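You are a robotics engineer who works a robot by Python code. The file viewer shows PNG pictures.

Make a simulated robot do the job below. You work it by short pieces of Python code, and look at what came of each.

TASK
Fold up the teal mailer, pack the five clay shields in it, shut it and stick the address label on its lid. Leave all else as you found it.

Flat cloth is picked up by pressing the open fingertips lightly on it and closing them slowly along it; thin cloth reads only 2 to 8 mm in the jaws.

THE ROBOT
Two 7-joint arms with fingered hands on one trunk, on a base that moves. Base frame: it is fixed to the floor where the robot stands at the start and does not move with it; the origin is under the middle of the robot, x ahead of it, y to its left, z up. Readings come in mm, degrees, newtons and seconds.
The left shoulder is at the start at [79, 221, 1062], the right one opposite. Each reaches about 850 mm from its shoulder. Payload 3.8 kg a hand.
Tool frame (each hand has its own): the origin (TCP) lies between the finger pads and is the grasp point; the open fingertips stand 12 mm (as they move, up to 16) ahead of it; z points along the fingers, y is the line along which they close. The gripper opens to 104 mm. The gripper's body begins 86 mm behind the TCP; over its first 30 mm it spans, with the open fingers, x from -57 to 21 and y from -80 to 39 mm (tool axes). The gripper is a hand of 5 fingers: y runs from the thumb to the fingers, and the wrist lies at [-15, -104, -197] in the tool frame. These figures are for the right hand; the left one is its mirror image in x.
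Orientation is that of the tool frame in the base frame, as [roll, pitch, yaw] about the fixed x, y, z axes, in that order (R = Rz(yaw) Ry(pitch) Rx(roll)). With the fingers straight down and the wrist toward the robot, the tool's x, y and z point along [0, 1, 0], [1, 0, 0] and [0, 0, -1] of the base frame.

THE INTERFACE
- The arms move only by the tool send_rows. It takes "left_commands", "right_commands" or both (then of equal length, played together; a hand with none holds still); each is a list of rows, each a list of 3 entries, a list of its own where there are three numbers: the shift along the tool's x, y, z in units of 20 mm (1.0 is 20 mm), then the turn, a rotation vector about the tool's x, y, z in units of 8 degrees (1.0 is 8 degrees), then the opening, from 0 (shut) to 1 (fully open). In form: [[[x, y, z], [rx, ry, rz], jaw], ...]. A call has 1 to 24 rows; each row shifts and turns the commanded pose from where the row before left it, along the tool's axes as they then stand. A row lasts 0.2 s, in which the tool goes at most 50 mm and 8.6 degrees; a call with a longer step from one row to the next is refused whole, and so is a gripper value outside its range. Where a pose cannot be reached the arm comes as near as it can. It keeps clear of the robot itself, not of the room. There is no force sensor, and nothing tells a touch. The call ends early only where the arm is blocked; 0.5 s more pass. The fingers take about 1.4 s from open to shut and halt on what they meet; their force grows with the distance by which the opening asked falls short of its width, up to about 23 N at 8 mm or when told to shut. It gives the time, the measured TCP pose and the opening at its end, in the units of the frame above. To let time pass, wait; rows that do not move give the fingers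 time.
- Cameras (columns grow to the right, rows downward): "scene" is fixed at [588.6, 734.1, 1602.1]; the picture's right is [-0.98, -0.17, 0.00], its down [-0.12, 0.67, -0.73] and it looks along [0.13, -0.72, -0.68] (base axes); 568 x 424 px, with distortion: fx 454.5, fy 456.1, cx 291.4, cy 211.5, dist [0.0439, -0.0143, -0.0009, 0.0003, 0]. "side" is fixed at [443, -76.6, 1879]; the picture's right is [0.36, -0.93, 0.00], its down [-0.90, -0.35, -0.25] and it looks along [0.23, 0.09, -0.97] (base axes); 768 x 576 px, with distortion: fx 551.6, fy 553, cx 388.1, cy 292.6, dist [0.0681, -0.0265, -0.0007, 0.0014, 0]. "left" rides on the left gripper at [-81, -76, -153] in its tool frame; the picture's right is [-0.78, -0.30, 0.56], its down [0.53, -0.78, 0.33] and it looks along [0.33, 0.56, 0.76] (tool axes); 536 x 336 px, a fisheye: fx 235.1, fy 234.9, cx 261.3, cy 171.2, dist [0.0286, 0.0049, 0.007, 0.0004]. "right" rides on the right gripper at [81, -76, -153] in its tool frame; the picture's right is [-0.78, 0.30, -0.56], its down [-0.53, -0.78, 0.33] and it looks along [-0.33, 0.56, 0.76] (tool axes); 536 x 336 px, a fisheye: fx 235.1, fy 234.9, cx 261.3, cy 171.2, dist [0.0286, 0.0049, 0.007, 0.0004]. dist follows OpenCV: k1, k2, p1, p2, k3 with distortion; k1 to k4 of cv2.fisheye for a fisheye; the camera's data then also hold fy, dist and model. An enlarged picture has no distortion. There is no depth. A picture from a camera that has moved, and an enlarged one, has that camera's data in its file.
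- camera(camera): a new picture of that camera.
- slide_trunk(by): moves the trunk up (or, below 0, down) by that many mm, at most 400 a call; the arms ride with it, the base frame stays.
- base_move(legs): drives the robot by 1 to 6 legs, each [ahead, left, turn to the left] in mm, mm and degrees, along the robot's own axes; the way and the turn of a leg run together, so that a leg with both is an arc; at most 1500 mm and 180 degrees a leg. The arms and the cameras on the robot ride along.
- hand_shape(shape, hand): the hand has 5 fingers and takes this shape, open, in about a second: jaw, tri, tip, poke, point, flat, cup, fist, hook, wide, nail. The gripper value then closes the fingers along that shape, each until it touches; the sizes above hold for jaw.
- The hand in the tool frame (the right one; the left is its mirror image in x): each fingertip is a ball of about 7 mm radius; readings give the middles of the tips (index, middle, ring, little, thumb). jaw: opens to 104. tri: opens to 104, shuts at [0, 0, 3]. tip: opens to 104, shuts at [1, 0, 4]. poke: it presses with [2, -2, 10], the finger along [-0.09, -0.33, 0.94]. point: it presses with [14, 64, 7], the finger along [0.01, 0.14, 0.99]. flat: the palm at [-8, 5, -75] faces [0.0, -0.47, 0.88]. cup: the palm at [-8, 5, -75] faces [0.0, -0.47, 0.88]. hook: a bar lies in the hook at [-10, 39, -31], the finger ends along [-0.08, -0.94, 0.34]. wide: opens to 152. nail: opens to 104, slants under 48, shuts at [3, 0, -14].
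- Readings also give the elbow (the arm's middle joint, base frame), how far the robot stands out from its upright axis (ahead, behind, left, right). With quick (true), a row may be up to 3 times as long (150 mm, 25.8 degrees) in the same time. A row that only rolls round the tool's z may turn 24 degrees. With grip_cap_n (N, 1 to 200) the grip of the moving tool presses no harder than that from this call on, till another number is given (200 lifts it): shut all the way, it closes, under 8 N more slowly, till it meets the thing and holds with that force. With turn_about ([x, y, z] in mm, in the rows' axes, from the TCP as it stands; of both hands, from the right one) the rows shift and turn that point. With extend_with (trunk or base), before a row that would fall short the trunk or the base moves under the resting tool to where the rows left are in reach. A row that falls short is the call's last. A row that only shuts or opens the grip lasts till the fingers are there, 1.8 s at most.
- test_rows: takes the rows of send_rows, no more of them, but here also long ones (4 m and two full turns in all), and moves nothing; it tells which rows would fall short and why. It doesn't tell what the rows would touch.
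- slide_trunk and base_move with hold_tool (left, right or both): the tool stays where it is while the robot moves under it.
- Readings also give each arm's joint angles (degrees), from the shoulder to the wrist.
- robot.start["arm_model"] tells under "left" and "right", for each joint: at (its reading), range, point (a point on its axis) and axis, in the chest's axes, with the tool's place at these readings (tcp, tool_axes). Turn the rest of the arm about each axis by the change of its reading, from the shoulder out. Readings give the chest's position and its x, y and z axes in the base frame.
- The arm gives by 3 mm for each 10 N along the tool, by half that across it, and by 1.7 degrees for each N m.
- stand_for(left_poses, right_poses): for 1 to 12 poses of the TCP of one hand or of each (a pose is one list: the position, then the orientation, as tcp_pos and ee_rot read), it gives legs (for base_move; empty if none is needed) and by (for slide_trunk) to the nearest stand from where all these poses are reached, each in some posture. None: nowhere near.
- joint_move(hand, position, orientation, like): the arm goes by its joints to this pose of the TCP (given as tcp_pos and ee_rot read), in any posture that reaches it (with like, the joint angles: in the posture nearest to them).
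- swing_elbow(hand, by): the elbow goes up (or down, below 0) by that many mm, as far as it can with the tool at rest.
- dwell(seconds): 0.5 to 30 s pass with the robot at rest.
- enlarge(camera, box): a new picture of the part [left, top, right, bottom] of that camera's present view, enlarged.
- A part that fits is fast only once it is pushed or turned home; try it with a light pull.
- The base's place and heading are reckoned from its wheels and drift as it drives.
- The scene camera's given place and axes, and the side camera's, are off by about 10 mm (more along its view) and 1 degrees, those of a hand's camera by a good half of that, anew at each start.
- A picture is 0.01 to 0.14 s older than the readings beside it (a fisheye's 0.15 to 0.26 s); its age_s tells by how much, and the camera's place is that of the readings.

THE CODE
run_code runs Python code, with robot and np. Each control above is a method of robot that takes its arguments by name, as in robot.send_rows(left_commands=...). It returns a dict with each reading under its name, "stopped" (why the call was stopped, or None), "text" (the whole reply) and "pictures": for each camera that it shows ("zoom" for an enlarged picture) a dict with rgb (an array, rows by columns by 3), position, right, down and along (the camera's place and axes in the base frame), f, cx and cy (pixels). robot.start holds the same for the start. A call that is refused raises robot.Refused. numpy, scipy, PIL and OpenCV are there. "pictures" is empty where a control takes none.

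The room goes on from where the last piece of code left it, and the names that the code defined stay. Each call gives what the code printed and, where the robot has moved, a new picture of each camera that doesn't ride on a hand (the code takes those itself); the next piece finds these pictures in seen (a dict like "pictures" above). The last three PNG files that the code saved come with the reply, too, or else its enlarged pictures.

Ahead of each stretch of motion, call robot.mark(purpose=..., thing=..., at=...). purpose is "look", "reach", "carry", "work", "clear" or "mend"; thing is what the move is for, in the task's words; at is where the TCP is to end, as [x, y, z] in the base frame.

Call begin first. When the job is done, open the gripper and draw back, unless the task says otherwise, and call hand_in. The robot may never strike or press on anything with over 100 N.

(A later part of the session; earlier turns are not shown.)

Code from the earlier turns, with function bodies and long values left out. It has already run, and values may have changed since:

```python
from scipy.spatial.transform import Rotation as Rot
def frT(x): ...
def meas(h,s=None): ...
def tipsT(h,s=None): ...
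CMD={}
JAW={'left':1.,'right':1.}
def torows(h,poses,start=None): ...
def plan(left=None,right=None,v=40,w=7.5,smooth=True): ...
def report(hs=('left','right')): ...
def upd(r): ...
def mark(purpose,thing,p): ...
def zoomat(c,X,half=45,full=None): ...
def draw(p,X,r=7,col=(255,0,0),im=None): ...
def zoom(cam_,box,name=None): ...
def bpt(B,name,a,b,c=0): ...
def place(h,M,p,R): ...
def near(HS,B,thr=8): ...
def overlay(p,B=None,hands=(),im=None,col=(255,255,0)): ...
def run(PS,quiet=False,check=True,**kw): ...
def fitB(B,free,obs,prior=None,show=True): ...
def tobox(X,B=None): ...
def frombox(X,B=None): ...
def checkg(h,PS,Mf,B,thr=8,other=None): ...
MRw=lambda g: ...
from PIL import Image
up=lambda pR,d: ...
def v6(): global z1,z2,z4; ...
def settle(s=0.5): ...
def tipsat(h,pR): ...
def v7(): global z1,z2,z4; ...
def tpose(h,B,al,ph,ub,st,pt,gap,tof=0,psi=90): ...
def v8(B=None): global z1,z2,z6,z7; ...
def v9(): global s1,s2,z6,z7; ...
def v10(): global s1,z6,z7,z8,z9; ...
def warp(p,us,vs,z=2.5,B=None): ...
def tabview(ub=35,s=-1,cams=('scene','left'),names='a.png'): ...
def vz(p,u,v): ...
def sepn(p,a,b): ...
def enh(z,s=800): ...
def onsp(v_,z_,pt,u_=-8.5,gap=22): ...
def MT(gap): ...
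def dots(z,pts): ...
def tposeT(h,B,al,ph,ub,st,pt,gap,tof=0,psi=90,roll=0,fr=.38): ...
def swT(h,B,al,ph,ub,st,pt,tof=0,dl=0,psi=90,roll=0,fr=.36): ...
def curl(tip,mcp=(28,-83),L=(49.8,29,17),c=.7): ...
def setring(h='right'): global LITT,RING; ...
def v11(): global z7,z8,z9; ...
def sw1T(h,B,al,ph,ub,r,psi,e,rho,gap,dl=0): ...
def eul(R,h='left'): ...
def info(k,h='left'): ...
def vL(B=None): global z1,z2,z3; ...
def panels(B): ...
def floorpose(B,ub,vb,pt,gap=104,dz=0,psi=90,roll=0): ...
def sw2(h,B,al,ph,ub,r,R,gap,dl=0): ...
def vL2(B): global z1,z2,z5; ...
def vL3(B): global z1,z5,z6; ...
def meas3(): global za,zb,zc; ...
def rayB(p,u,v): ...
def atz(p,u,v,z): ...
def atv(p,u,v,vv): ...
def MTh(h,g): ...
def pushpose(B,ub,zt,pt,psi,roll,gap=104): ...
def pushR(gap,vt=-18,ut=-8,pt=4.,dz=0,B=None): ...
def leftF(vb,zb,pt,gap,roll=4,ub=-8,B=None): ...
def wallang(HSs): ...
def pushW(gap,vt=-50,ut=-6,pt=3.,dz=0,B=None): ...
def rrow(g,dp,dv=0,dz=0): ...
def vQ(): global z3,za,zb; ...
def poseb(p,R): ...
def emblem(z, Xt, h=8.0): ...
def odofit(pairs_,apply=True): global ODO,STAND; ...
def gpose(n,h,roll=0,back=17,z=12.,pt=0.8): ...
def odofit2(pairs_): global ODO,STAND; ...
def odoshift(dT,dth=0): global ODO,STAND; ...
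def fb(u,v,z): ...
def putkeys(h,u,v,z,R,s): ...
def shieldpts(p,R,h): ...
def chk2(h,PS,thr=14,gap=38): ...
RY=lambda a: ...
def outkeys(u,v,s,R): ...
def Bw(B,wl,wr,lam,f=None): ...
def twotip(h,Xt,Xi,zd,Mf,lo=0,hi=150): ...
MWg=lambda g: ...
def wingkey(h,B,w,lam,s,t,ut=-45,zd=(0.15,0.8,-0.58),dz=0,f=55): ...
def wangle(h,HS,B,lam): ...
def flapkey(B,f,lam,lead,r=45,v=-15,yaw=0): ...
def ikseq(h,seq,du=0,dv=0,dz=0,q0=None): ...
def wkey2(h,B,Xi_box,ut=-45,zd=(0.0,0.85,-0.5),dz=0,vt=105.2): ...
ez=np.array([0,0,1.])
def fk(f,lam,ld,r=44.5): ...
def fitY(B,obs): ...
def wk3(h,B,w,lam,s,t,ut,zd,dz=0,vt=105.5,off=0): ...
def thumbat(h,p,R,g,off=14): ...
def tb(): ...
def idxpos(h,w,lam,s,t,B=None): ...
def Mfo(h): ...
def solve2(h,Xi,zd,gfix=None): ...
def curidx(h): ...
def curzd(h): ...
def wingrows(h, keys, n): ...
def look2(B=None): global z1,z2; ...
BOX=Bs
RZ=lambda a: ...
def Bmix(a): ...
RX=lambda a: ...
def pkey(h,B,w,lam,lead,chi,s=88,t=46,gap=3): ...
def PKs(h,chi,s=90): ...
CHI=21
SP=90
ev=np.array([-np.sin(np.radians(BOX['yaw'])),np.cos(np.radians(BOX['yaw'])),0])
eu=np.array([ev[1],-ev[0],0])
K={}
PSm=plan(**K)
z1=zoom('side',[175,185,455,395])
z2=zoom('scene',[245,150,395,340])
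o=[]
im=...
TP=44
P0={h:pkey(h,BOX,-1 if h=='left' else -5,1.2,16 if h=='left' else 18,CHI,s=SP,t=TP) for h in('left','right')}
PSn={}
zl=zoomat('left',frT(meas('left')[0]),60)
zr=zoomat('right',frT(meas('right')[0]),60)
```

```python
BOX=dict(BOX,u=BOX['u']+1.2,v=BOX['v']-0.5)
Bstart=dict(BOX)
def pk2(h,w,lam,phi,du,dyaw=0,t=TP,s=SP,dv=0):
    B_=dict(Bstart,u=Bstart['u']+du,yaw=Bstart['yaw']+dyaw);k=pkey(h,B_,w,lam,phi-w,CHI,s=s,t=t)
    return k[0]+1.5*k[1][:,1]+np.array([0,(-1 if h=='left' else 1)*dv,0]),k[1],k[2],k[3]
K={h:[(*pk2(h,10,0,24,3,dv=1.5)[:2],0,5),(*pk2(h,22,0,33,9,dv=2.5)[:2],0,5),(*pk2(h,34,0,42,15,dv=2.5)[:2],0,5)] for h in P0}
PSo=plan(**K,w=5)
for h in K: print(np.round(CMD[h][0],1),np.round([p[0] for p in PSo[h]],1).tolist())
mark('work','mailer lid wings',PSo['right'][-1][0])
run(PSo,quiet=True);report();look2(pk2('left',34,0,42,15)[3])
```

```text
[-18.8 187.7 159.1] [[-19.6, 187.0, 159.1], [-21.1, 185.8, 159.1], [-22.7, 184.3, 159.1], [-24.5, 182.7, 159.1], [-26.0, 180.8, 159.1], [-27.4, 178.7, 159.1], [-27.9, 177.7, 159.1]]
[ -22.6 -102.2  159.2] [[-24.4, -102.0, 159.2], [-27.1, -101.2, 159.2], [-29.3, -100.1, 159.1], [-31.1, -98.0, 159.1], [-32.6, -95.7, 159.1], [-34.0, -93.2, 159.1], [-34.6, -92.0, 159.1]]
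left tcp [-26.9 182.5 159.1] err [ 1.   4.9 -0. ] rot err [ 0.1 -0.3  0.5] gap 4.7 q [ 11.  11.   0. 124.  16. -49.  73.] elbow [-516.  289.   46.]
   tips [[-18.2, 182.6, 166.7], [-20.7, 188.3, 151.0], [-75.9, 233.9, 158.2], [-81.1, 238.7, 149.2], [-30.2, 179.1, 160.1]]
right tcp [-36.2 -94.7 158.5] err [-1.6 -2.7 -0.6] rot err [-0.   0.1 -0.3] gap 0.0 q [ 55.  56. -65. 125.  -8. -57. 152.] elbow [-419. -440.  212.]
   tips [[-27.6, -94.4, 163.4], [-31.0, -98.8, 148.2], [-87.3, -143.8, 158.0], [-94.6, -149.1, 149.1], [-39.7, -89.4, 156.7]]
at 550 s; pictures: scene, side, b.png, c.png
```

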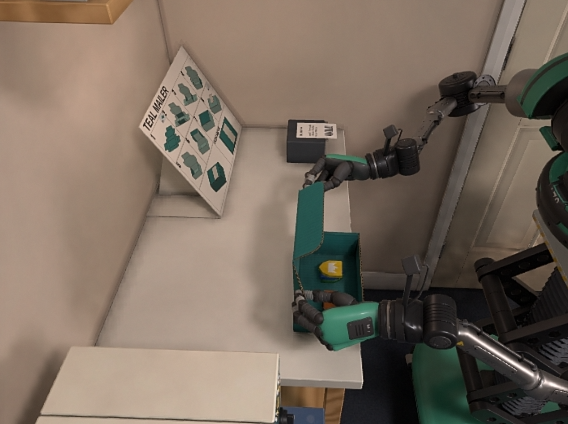

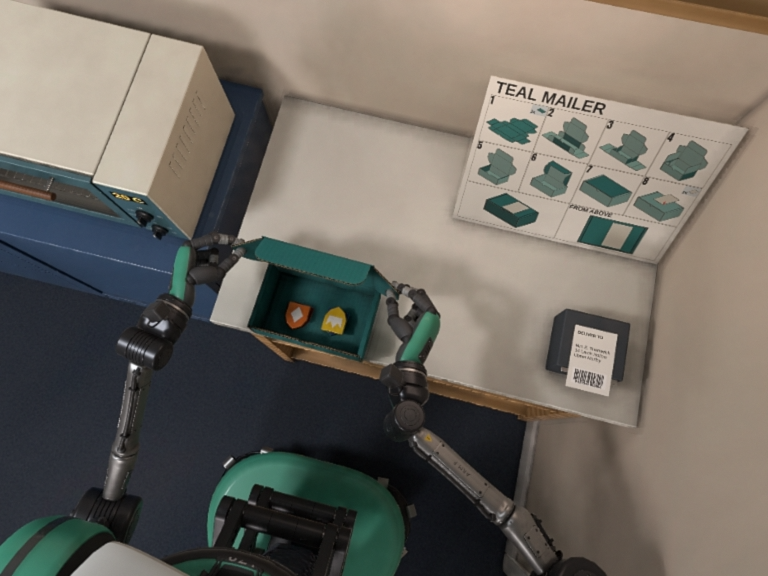

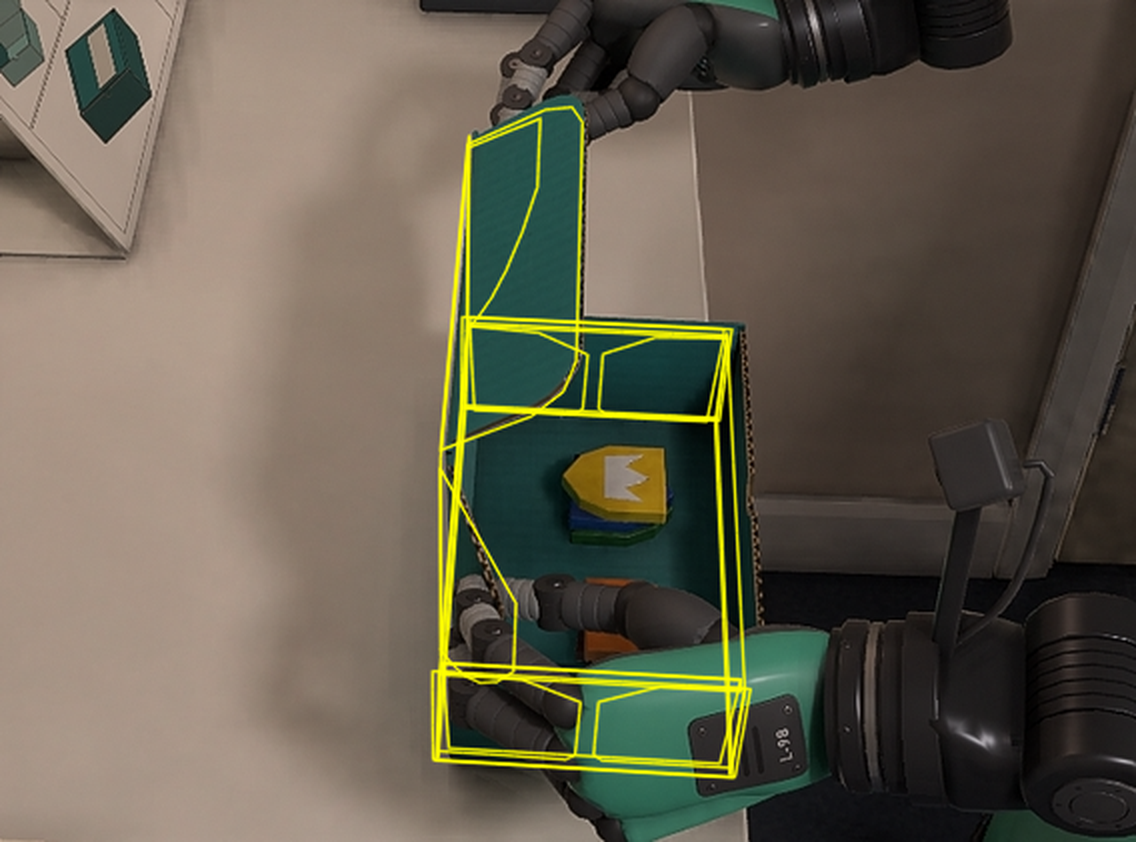

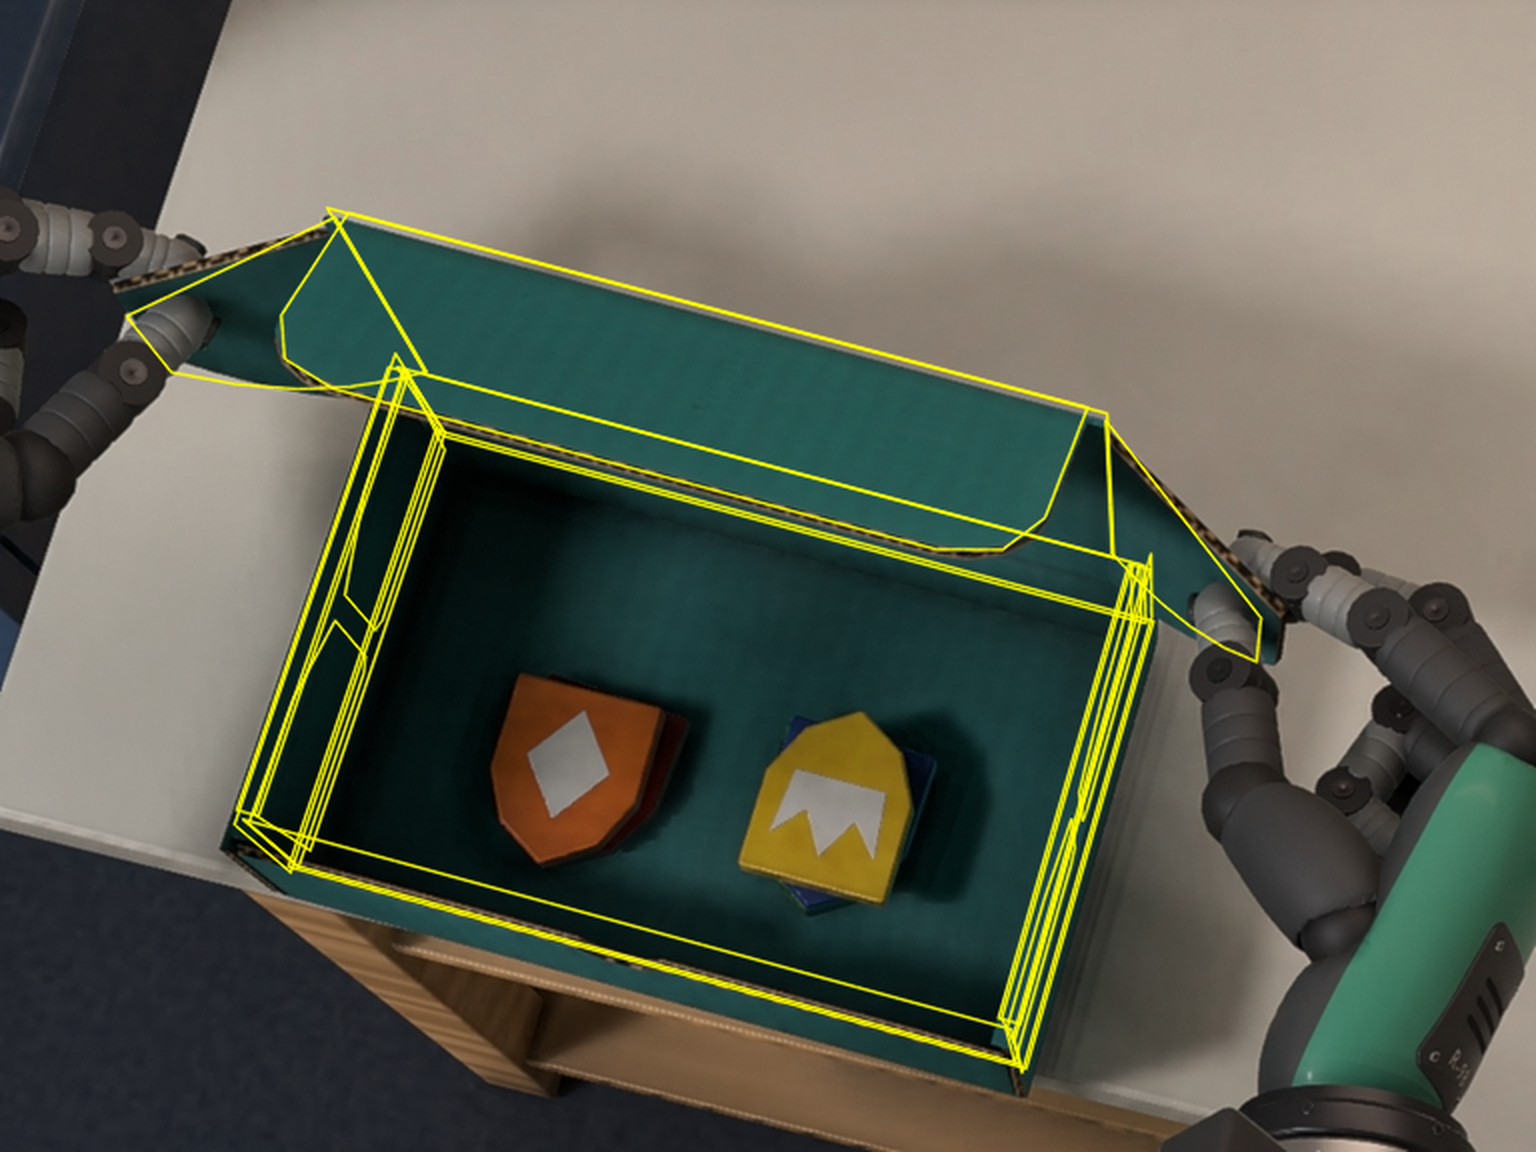

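```python
K={h:[(*pk2(h,52,0,52,22,.4,dv=2.5)[:2],0,9),(*pk2(h,70,0,60,28,.9,dv=2.2)[:2],0,9),(*pk2(h,88,0,66,33,1.4,dv=2)[:2],0,8)] for h in P0}
PSp=plan(**K,w=5)
for h in K: print(np.round(CMD[h][0],1),np.round([p[0] for p in PSp[h]],1).tolist())
mark('work','mailer lid wings',PSp['right'][-1][0])
run(PSp,quiet=True);report();Bx=pk2('left',88,0,42,33,1.4)[3];look2(Bx)
zl=zoomat('left',frT(fb(70,90,100)),70);zr=zoomat('right',frT(fb(70,-90,100)),70)
Image.fromarray(np.hstack([np.array(enh(zl,700)),np.array(enh(zr,700))])).save('a.png')
```

```text
[-27.9 177.7 159.1] [[-29.4, 175.7, 159.1], [-31.5, 171.7, 159.1], [-33.1, 167.1, 159.0], [-34.5, 161.5, 159.0], [-35.0, 155.0, 158.9], [-34.5, 147.4, 158.8], [-33.9, 143.6, 158.8]]
[-34.6 -92.  159.1] [[-35.6, -89.8, 159.1], [-36.8, -85.3, 159.1], [-37.0, -80.1, 159.0], [-37.0, -73.6, 159.0], [-36.7, -66.7, 158.9], [-34.9, -59.5, 158.8], [-33.9, -56.0, 158.8]]
left tcp [-33.8 147.2 160.4] err [0.1 3.6 1.6] rot err [-0.  -0.1  0.8] gap 4.6 q [ 14.   3. -20. 125. -33. -69. 116.] elbow [-501.  238.   43.]
   tips [[-26.6, 151.4, 165.6], [-31.2, 154.1, 153.4], [-101.1, 169.8, 158.7], [-108.4, 170.1, 150.0], [-34.3, 139.8, 162.7]]
right tcp [-34.2 -59.7 159.2] err [-0.4 -3.7  0.4] rot err [-0.3  0.1 -0.6] gap 0.8 q [ 48.  29. -59. 119. -18. -92. 154.] elbow [-377. -329.  133.]
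   tips [[-28.9, -62.5, 159.7], [-33.4, -63.5, 149.3], [-101.3, -82.7, 157.9], [-110.5, -82.9, 149.4], [-36.8, -51.7, 156.9]]
at 552 s; pictures: scene, side, b.png, c.png, a.png
```

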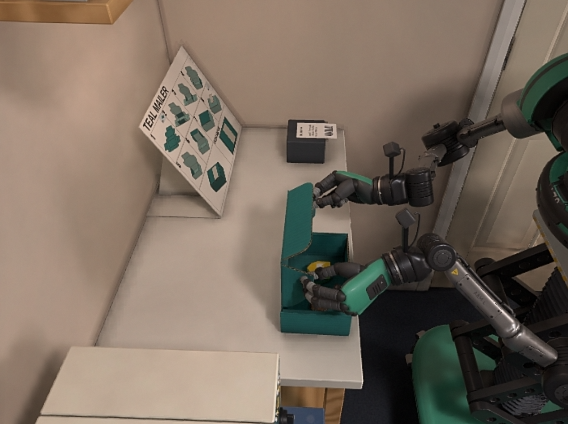

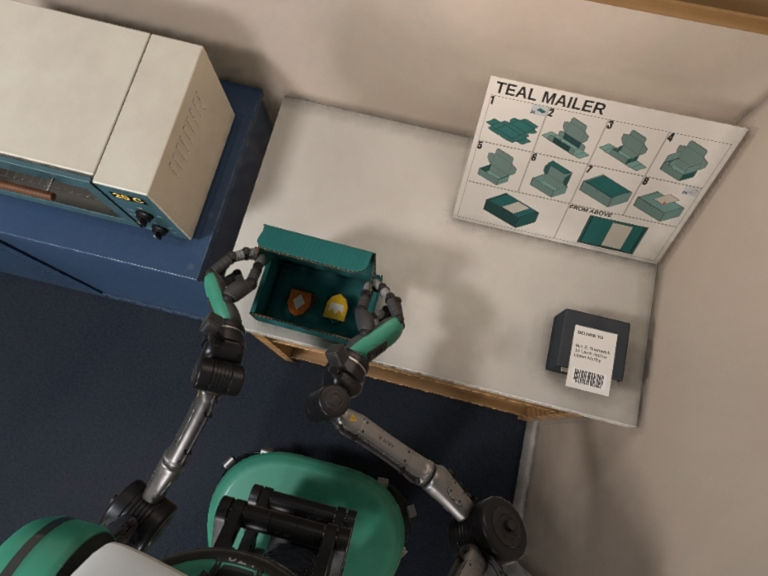

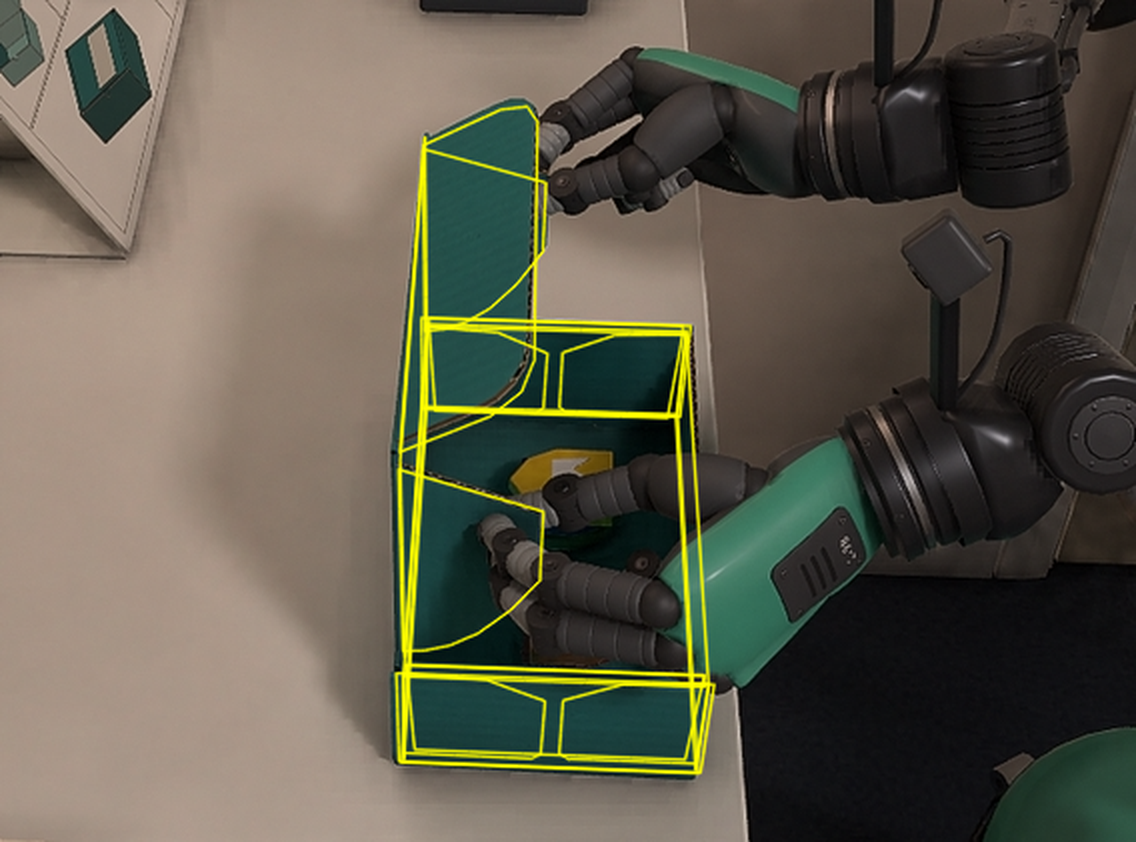

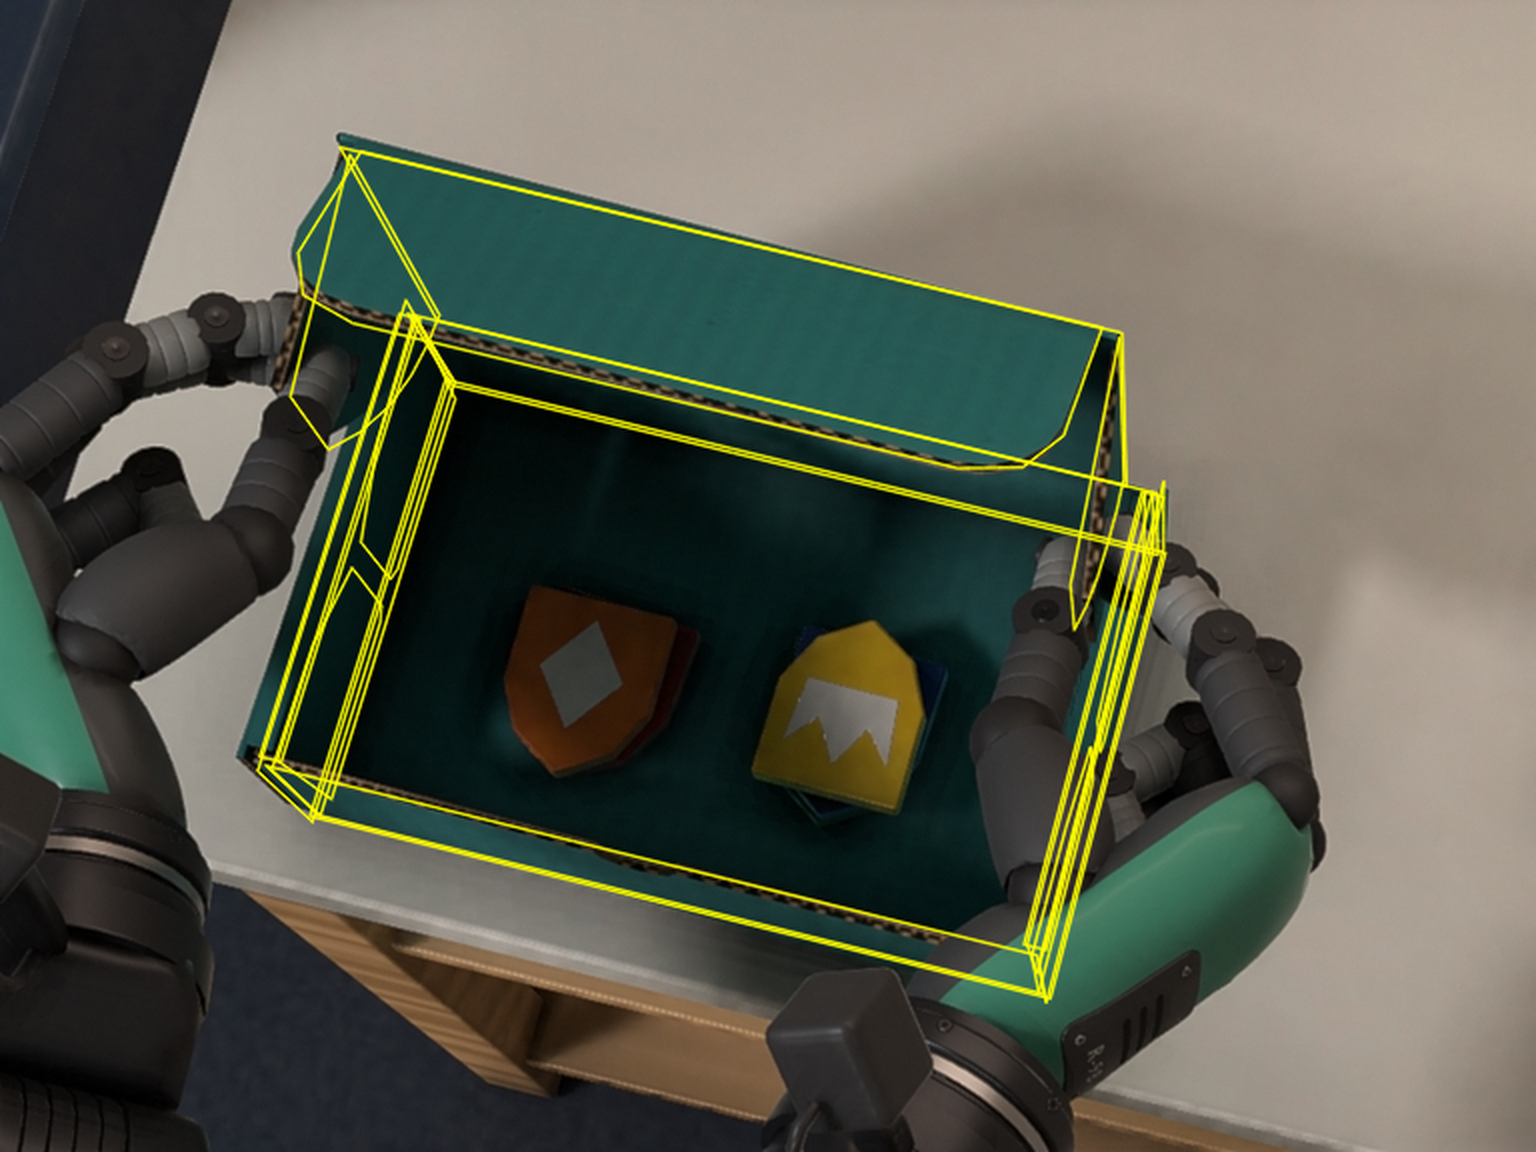

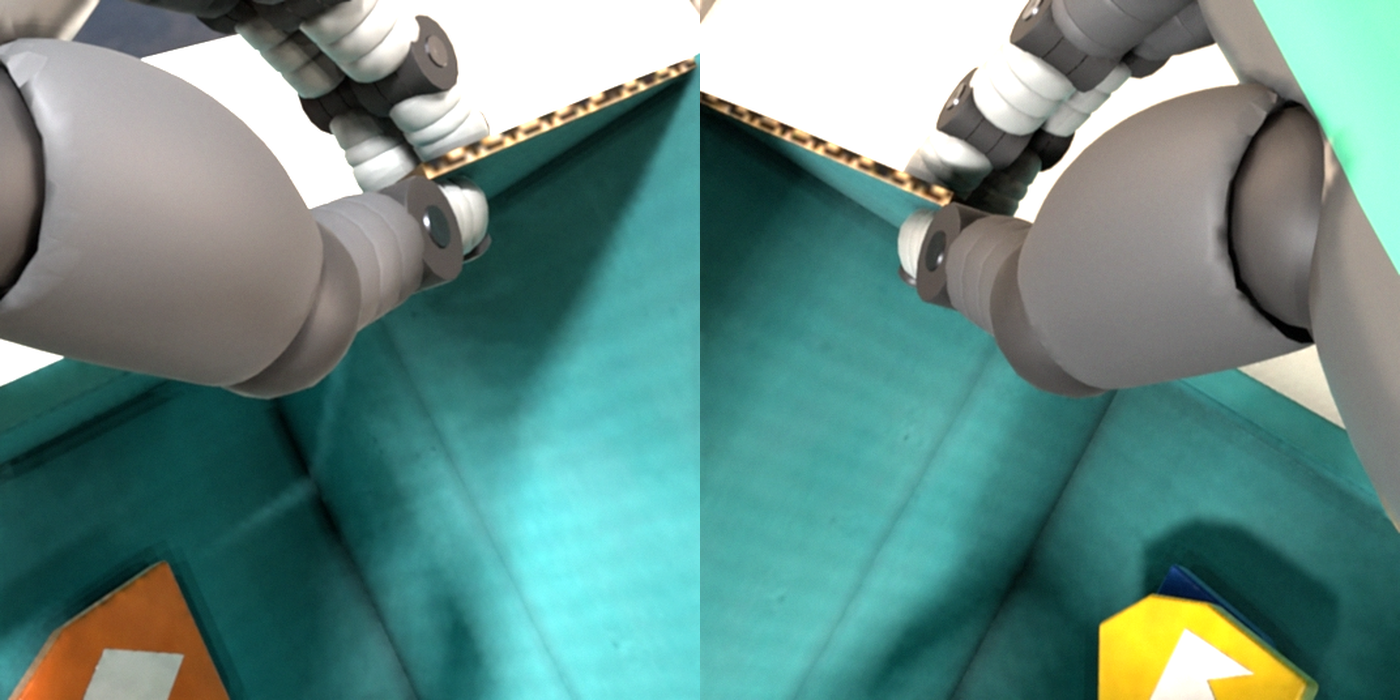

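```python
obs=[(z1,'front',-133.2,106,251/2,757/2),(z1,'wingL',236.5,155,279/2,388/2),(z1,'wingR',236.5,-155,1086/2,590/2),(z1,'lid',263.5,97.5,341/2,137/2),(z1,'lid',263.5,-97.5,1120/2,337/2),(z1,'tuck',305,92.5,292/2,250/2),(z1,'front',-133.2,0,650/2,866/2),(z1,'outL',-68,176.5,238/2,757/2,-1)]
Bs=fitB(Bx,['u','v','yaw','lid','wingL','wingR'],obs[:6]+obs[7:])
Image.fromarray(overlay(z1,Bs)).resize((1536,1152),Image.LANCZOS).save('c.png')
BOX=Bs
for h in('left','right'):
    T_=panels(BOX)['wing'+h[0].upper()][0];sg=1 if h=='left' else -1
    print(h,[np.round(((t_-T_[:3,3])@T_[:3,:3]-[133.5,sg*97.5,0])*[1,sg,1],1).tolist() for t_ in tipsT(h)[[0,1,4]]])
```

```text
{'u': -53.0, 'v': 45.9, 'yaw': -1.0, 'lid': -0.4, 'wingL': 87.6, 'wingR': 82.5} res [ 1.   0.   0.  -0.1 -0.1  1.3 -0.7  0.1 -1.  -0.1  0.1 -1.5  0.7  0.1]
left [[98.1, 41.0, -6.8], [85.9, 45.7, -9.2], [95.2, 48.0, 5.2]]
right [[92.2, 40.2, -5.2], [81.8, 44.9, -5.7], [89.4, 46.9, 6.4]]
at 552 s; pictures: c.png
```

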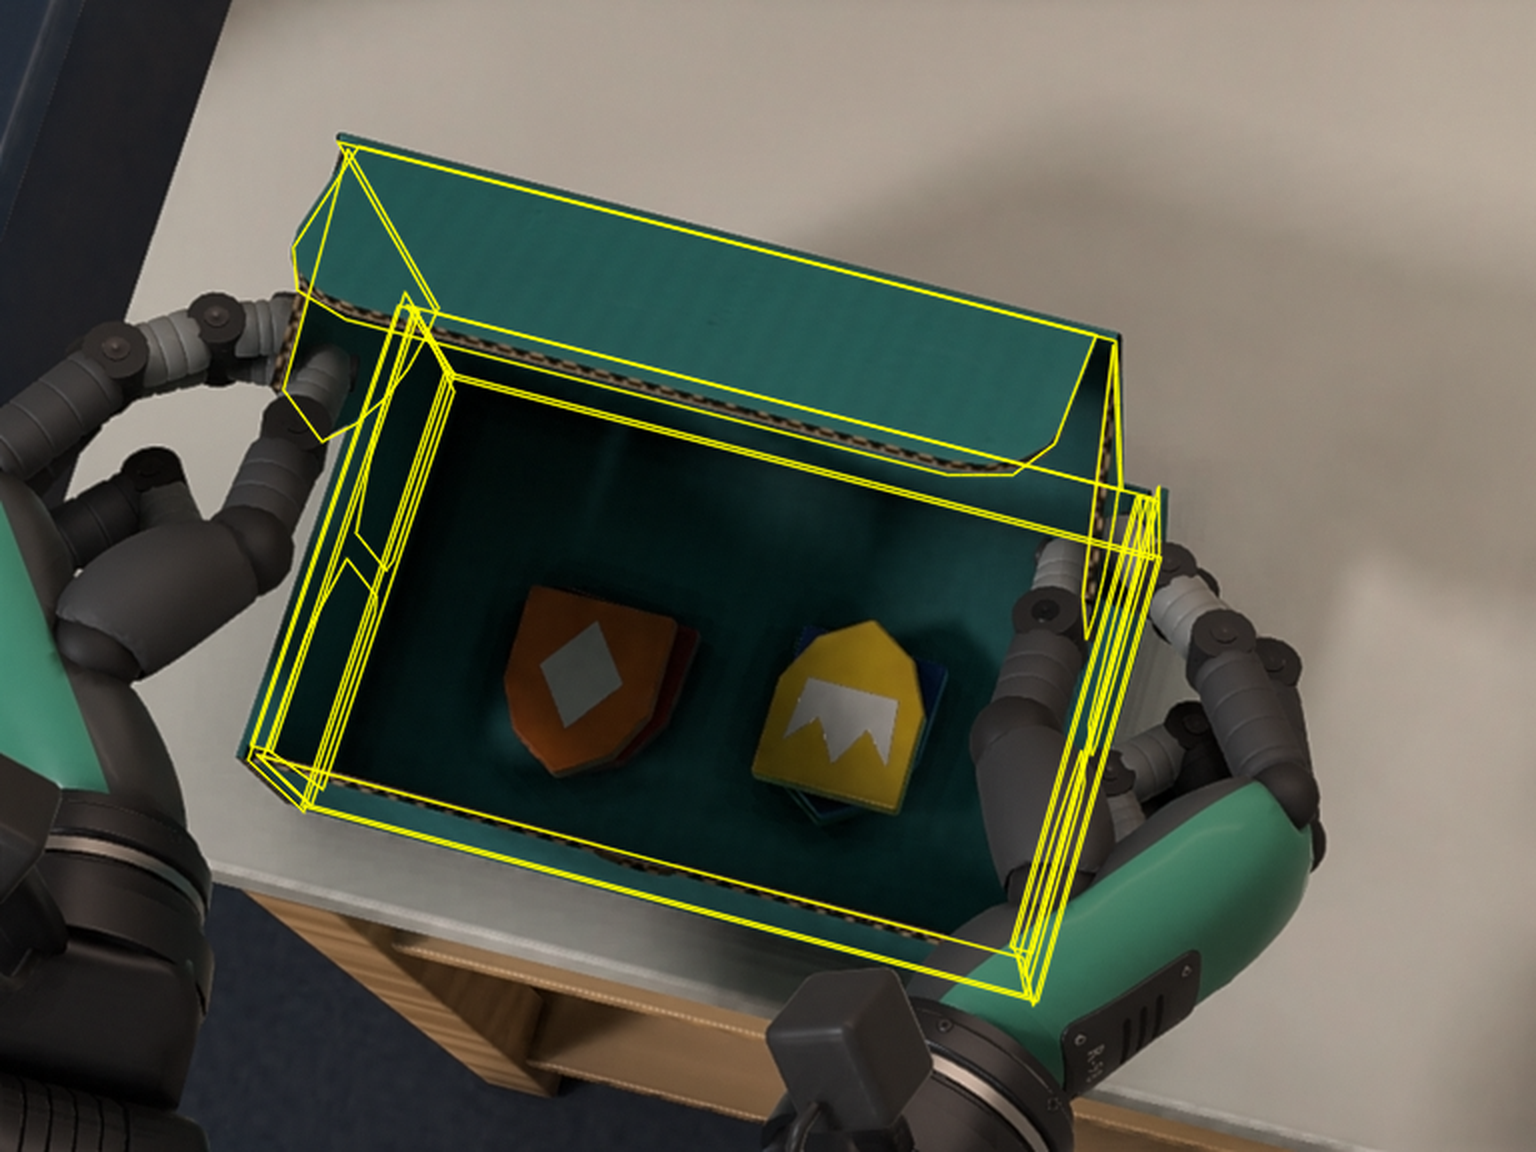

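```python
ev=np.array([-np.sin(np.radians(BOX['yaw'])),np.cos(np.radians(BOX['yaw'])),0]);eu=np.array([ev[1],-ev[0],0])
HP=bpt(BOX,'back',133.5,0,0)
W0={'left':(CMD['left'][0]-4.5*ev,CMD['left'][1]),'right':(CMD['right'][0]+7.5*ev,CMD['right'][1])}
def lidarc(h,lam,dz=0,du=0):
    p,R=W0[h];c=p+3.5*R[:,2];Q_=Rot.from_rotvec(-np.radians(lam)*ev).as_matrix()
    return HP+Q_@(c-HP)-3.5*R[:,2]+dz*ez+du*eu,R
K={h:[(*lidarc(h,1),0,4),(*lidarc(h,8,-1,1),0,8),(*lidarc(h,16,-1.5,1),0,8),(*lidarc(h,24,-1.5,1),0,8)] for h in W0}
PSq=plan(**K,w=5)
for h in K: print(np.round(CMD[h][0],1),np.round([p[0] for p in PSq[h]],1).tolist())
print(robot.test_rows(**{h+'_commands':torows(h,[(*lidarc(h,a),0) for a in(1,10,20,30,44)]) for h in W0})['text'][:120])
mark('work','mailer lid',PSq['right'][-1][0])
run(PSq,quiet=True);report();Bx=Bw(BOX,92,92,24);look2(Bx)
zl=zoomat('left',frT(fb(40,90,80)),70);zr=zoomat('right',frT(fb(40,-90,80)),70)
Image.fromarray(np.hstack([np.array(enh(zl,700)),np.array(enh(zr,700))])).save('a.png')
```

```text
[-33.9 143.6 158.8] [[-34.3, 140.9, 158.6], [-36.3, 139.1, 157.5], [-42.2, 139.2, 152.9], [-48.1, 139.4, 148.1], [-53.5, 139.5, 143.5], [-58.7, 139.5, 138.6], [-63.5, 139.6, 133.4], [-65.6, 139.7, 131.0]]
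[-33.9 -56.  158.8] [[-34.0, -52.7, 158.7], [-34.9, -48.9, 158.3], [-38.3, -48.4, 155.9], [-45.6, -48.3, 150.5], [-51.8, -48.2, 145.7], [-57.7, -48.1, 140.6], [-63.3, -48.0, 135.1], [-65.6, -48.0, 132.5]]
every row is in reach
left fingertips at the last pose, as now bent (base frame): [[607.0, 220.0, 909.0], [601.0, 222.0,
left tcp [-67.  144.1 135.7] err [-1.4  4.4  4.7] rot err [-0.1 -1.1  0.9] gap 3.4 q [  9.  12. -26. 128. -36. -70. 127.] elbow [-527.  282.   46.]
   tips [[-59.5, 148.8, 142.1], [-63.9, 150.4, 127.6], [-134.3, 166.6, 132.8], [-141.4, 166.8, 123.9], [-67.5, 136.7, 138.0]]
right tcp [-66.1 -54.  135.9] err [-0.4 -6.   3.4] rot err [ 0.2 -0.7 -1.4] gap 0.0 q [ 40.  27. -58. 122. -27. -92. 154.] elbow [-408. -322.  104.]
   tips [[-58.7, -57.2, 141.7], [-61.7, -58.7, 128.1], [-133.4, -76.0, 133.5], [-142.6, -75.9, 124.9], [-67.1, -45.6, 134.2]]
at 554 s; pictures: scene, side, b.png, c.png, a.png
```

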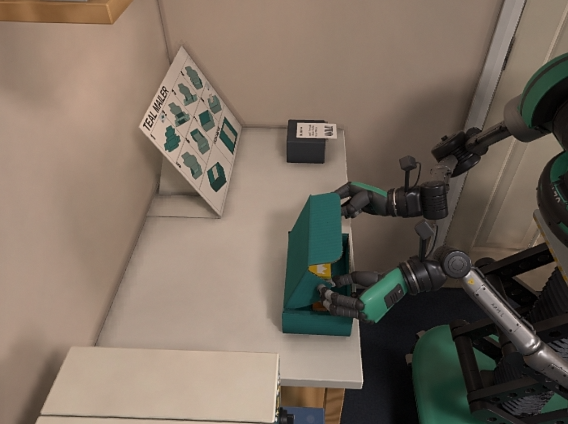

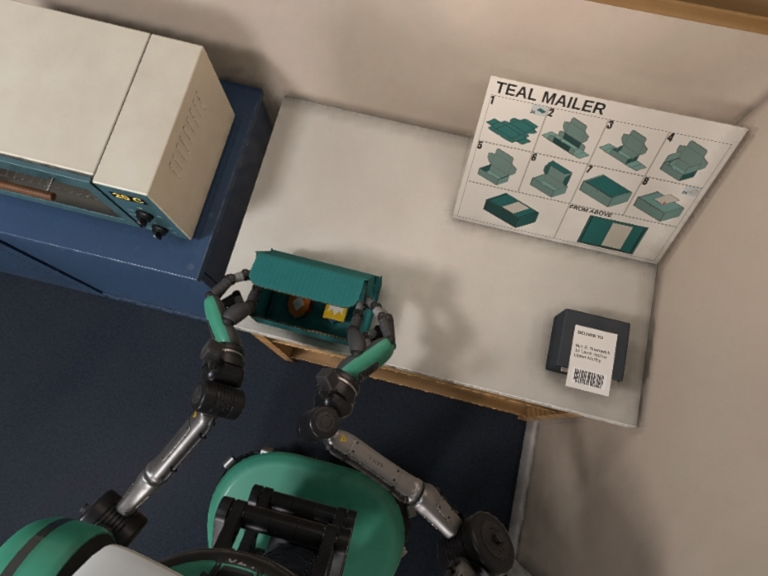

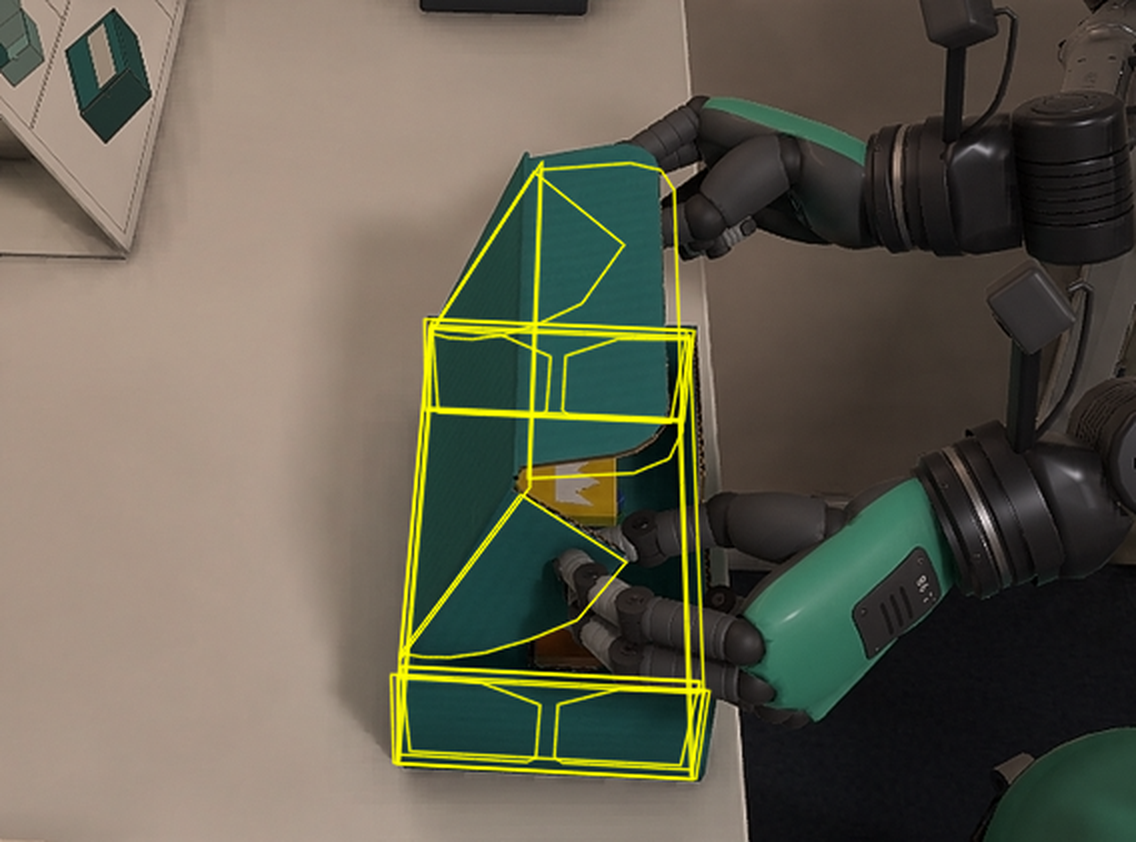

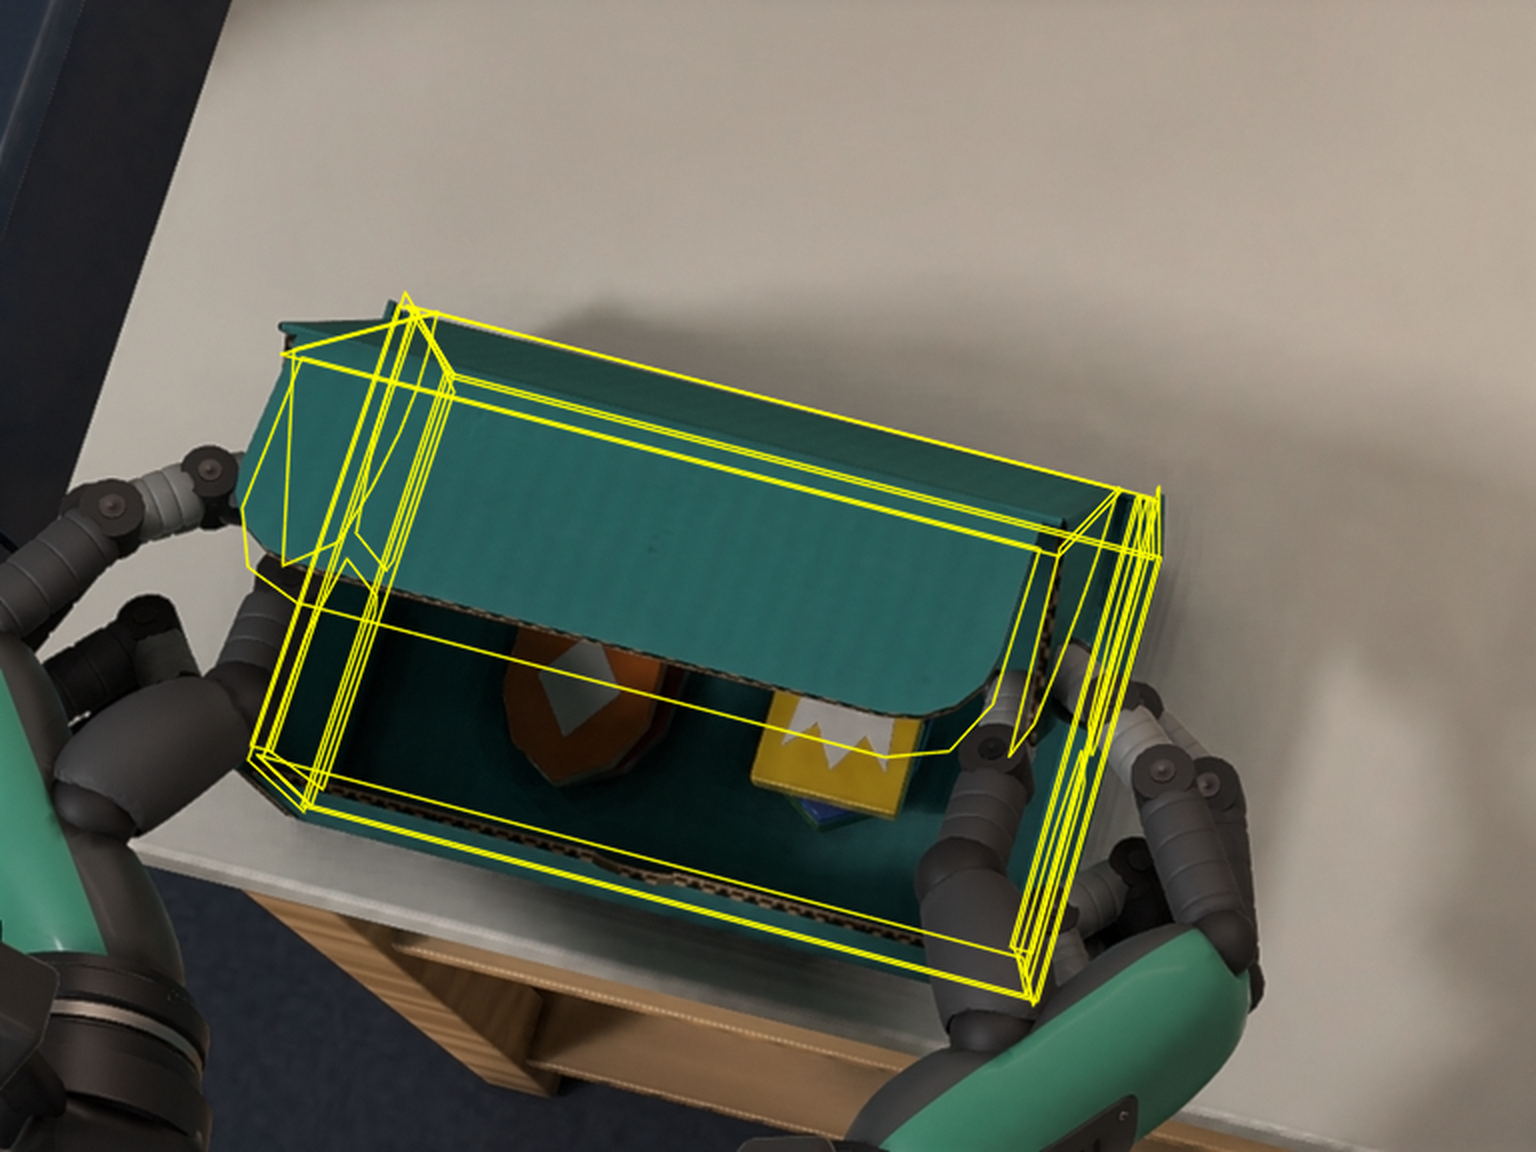

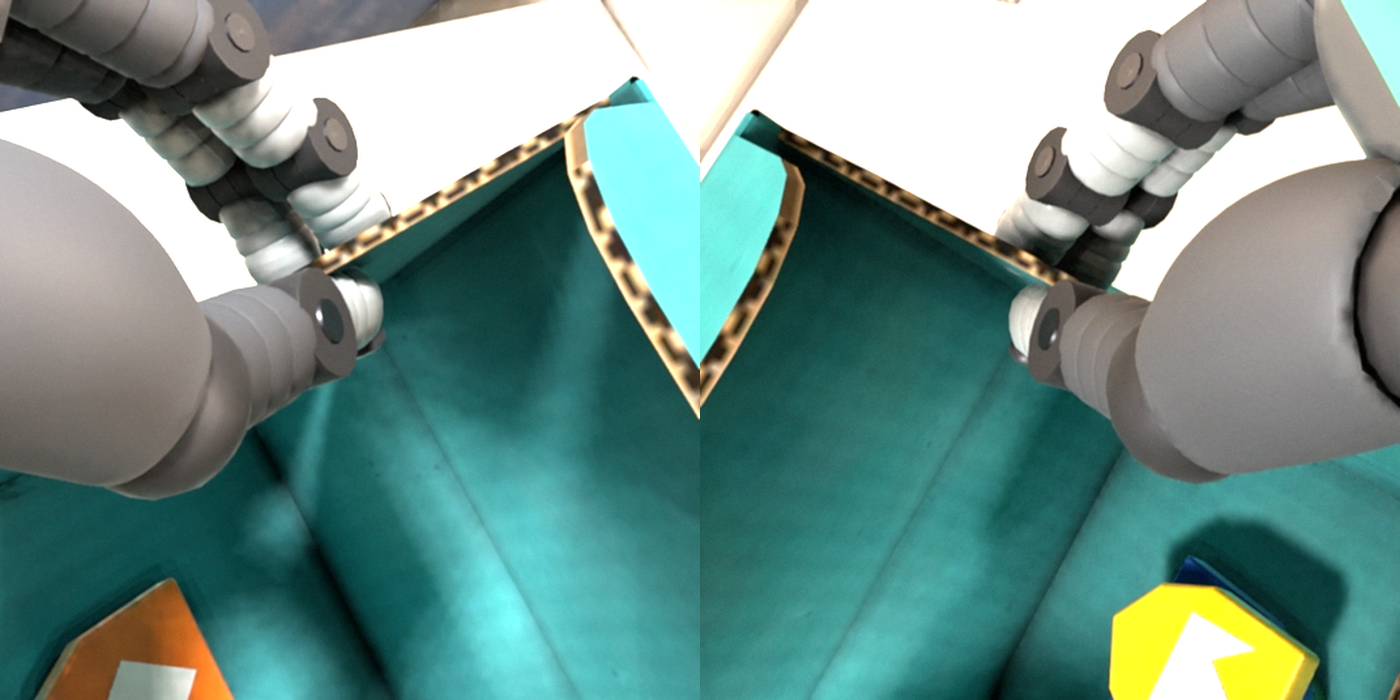

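```python
obs=[(z1,'wingR',236.5,-155,1031/2,722/2),(z1,'lid',263.5,97.5,281/2,327/2),(z1,'lid',263.5,-97.5,1063/2,523/2),(z1,'tuck',305,92.5,236/2,490/2),(z1,'outL',68,176.5,388/2,303/2,-1),(z1,'outR',68,-176.5,1164/2,497/2,-1),(z1,'front',-66.7,106,300/2,817/2,-1),(z2,'wingL',236.5,155,620/2,556/2),(z2,'lid',263.5,97.5,515/2,482/2)]
Bs=fitB(Bx,['u','v','yaw','lid','wingL','wingR'],obs)
for h in('left','right'):
    T_=panels(Bs)['wing'+h[0].upper()][0];sg=1 if h=='left' else -1
    print(h,[np.round(((t_-T_[:3,3])@T_[:3,:3]-[133.5,sg*97.5,0])*[1,sg,1],1).tolist() for t_ in tipsT(h)[[0,1,4]]],np.round(tobox(tipsT(h)[[0,1,4]],Bs),1).tolist())
za=zoomat('side',frT(frombox([45,-100,80],Bs)),26);zb=zoomat('scene',frT(frombox([35,100,85],Bs)),26)
enh(za,900).save('a.png');enh(zb,900).save('b.png')
```

```text
{'u': -55.6, 'v': 46.7, 'yaw': -0.6, 'lid': 19.4, 'wingL': 91.4, 'wingR': 87.4} res [-0.2  5.4 -0.2 -0.1 -0.3  0.1  0.8 -3.   0.5 -1.  -1.4 -1.3  0.6  1.3  1.  -0.  -0.  -0.1]
left [[94.2, 40.6, -5.6], [82.2, 49.8, -7.4], [93.1, 49.7, 6.4]] [[-5.0, 102.1, 142.1], [-9.5, 103.7, 127.6], [-12.9, 89.9, 138.0]]
right [[92.8, 38.3, -4.6], [81.1, 45.9, -5.8], [88.7, 48.3, 7.3]] [[-2.0, -103.9, 141.7], [-5.0, -105.4, 128.1], [-10.5, -92.4, 134.2]]
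at 554 s; pictures: a.png, b.png
```

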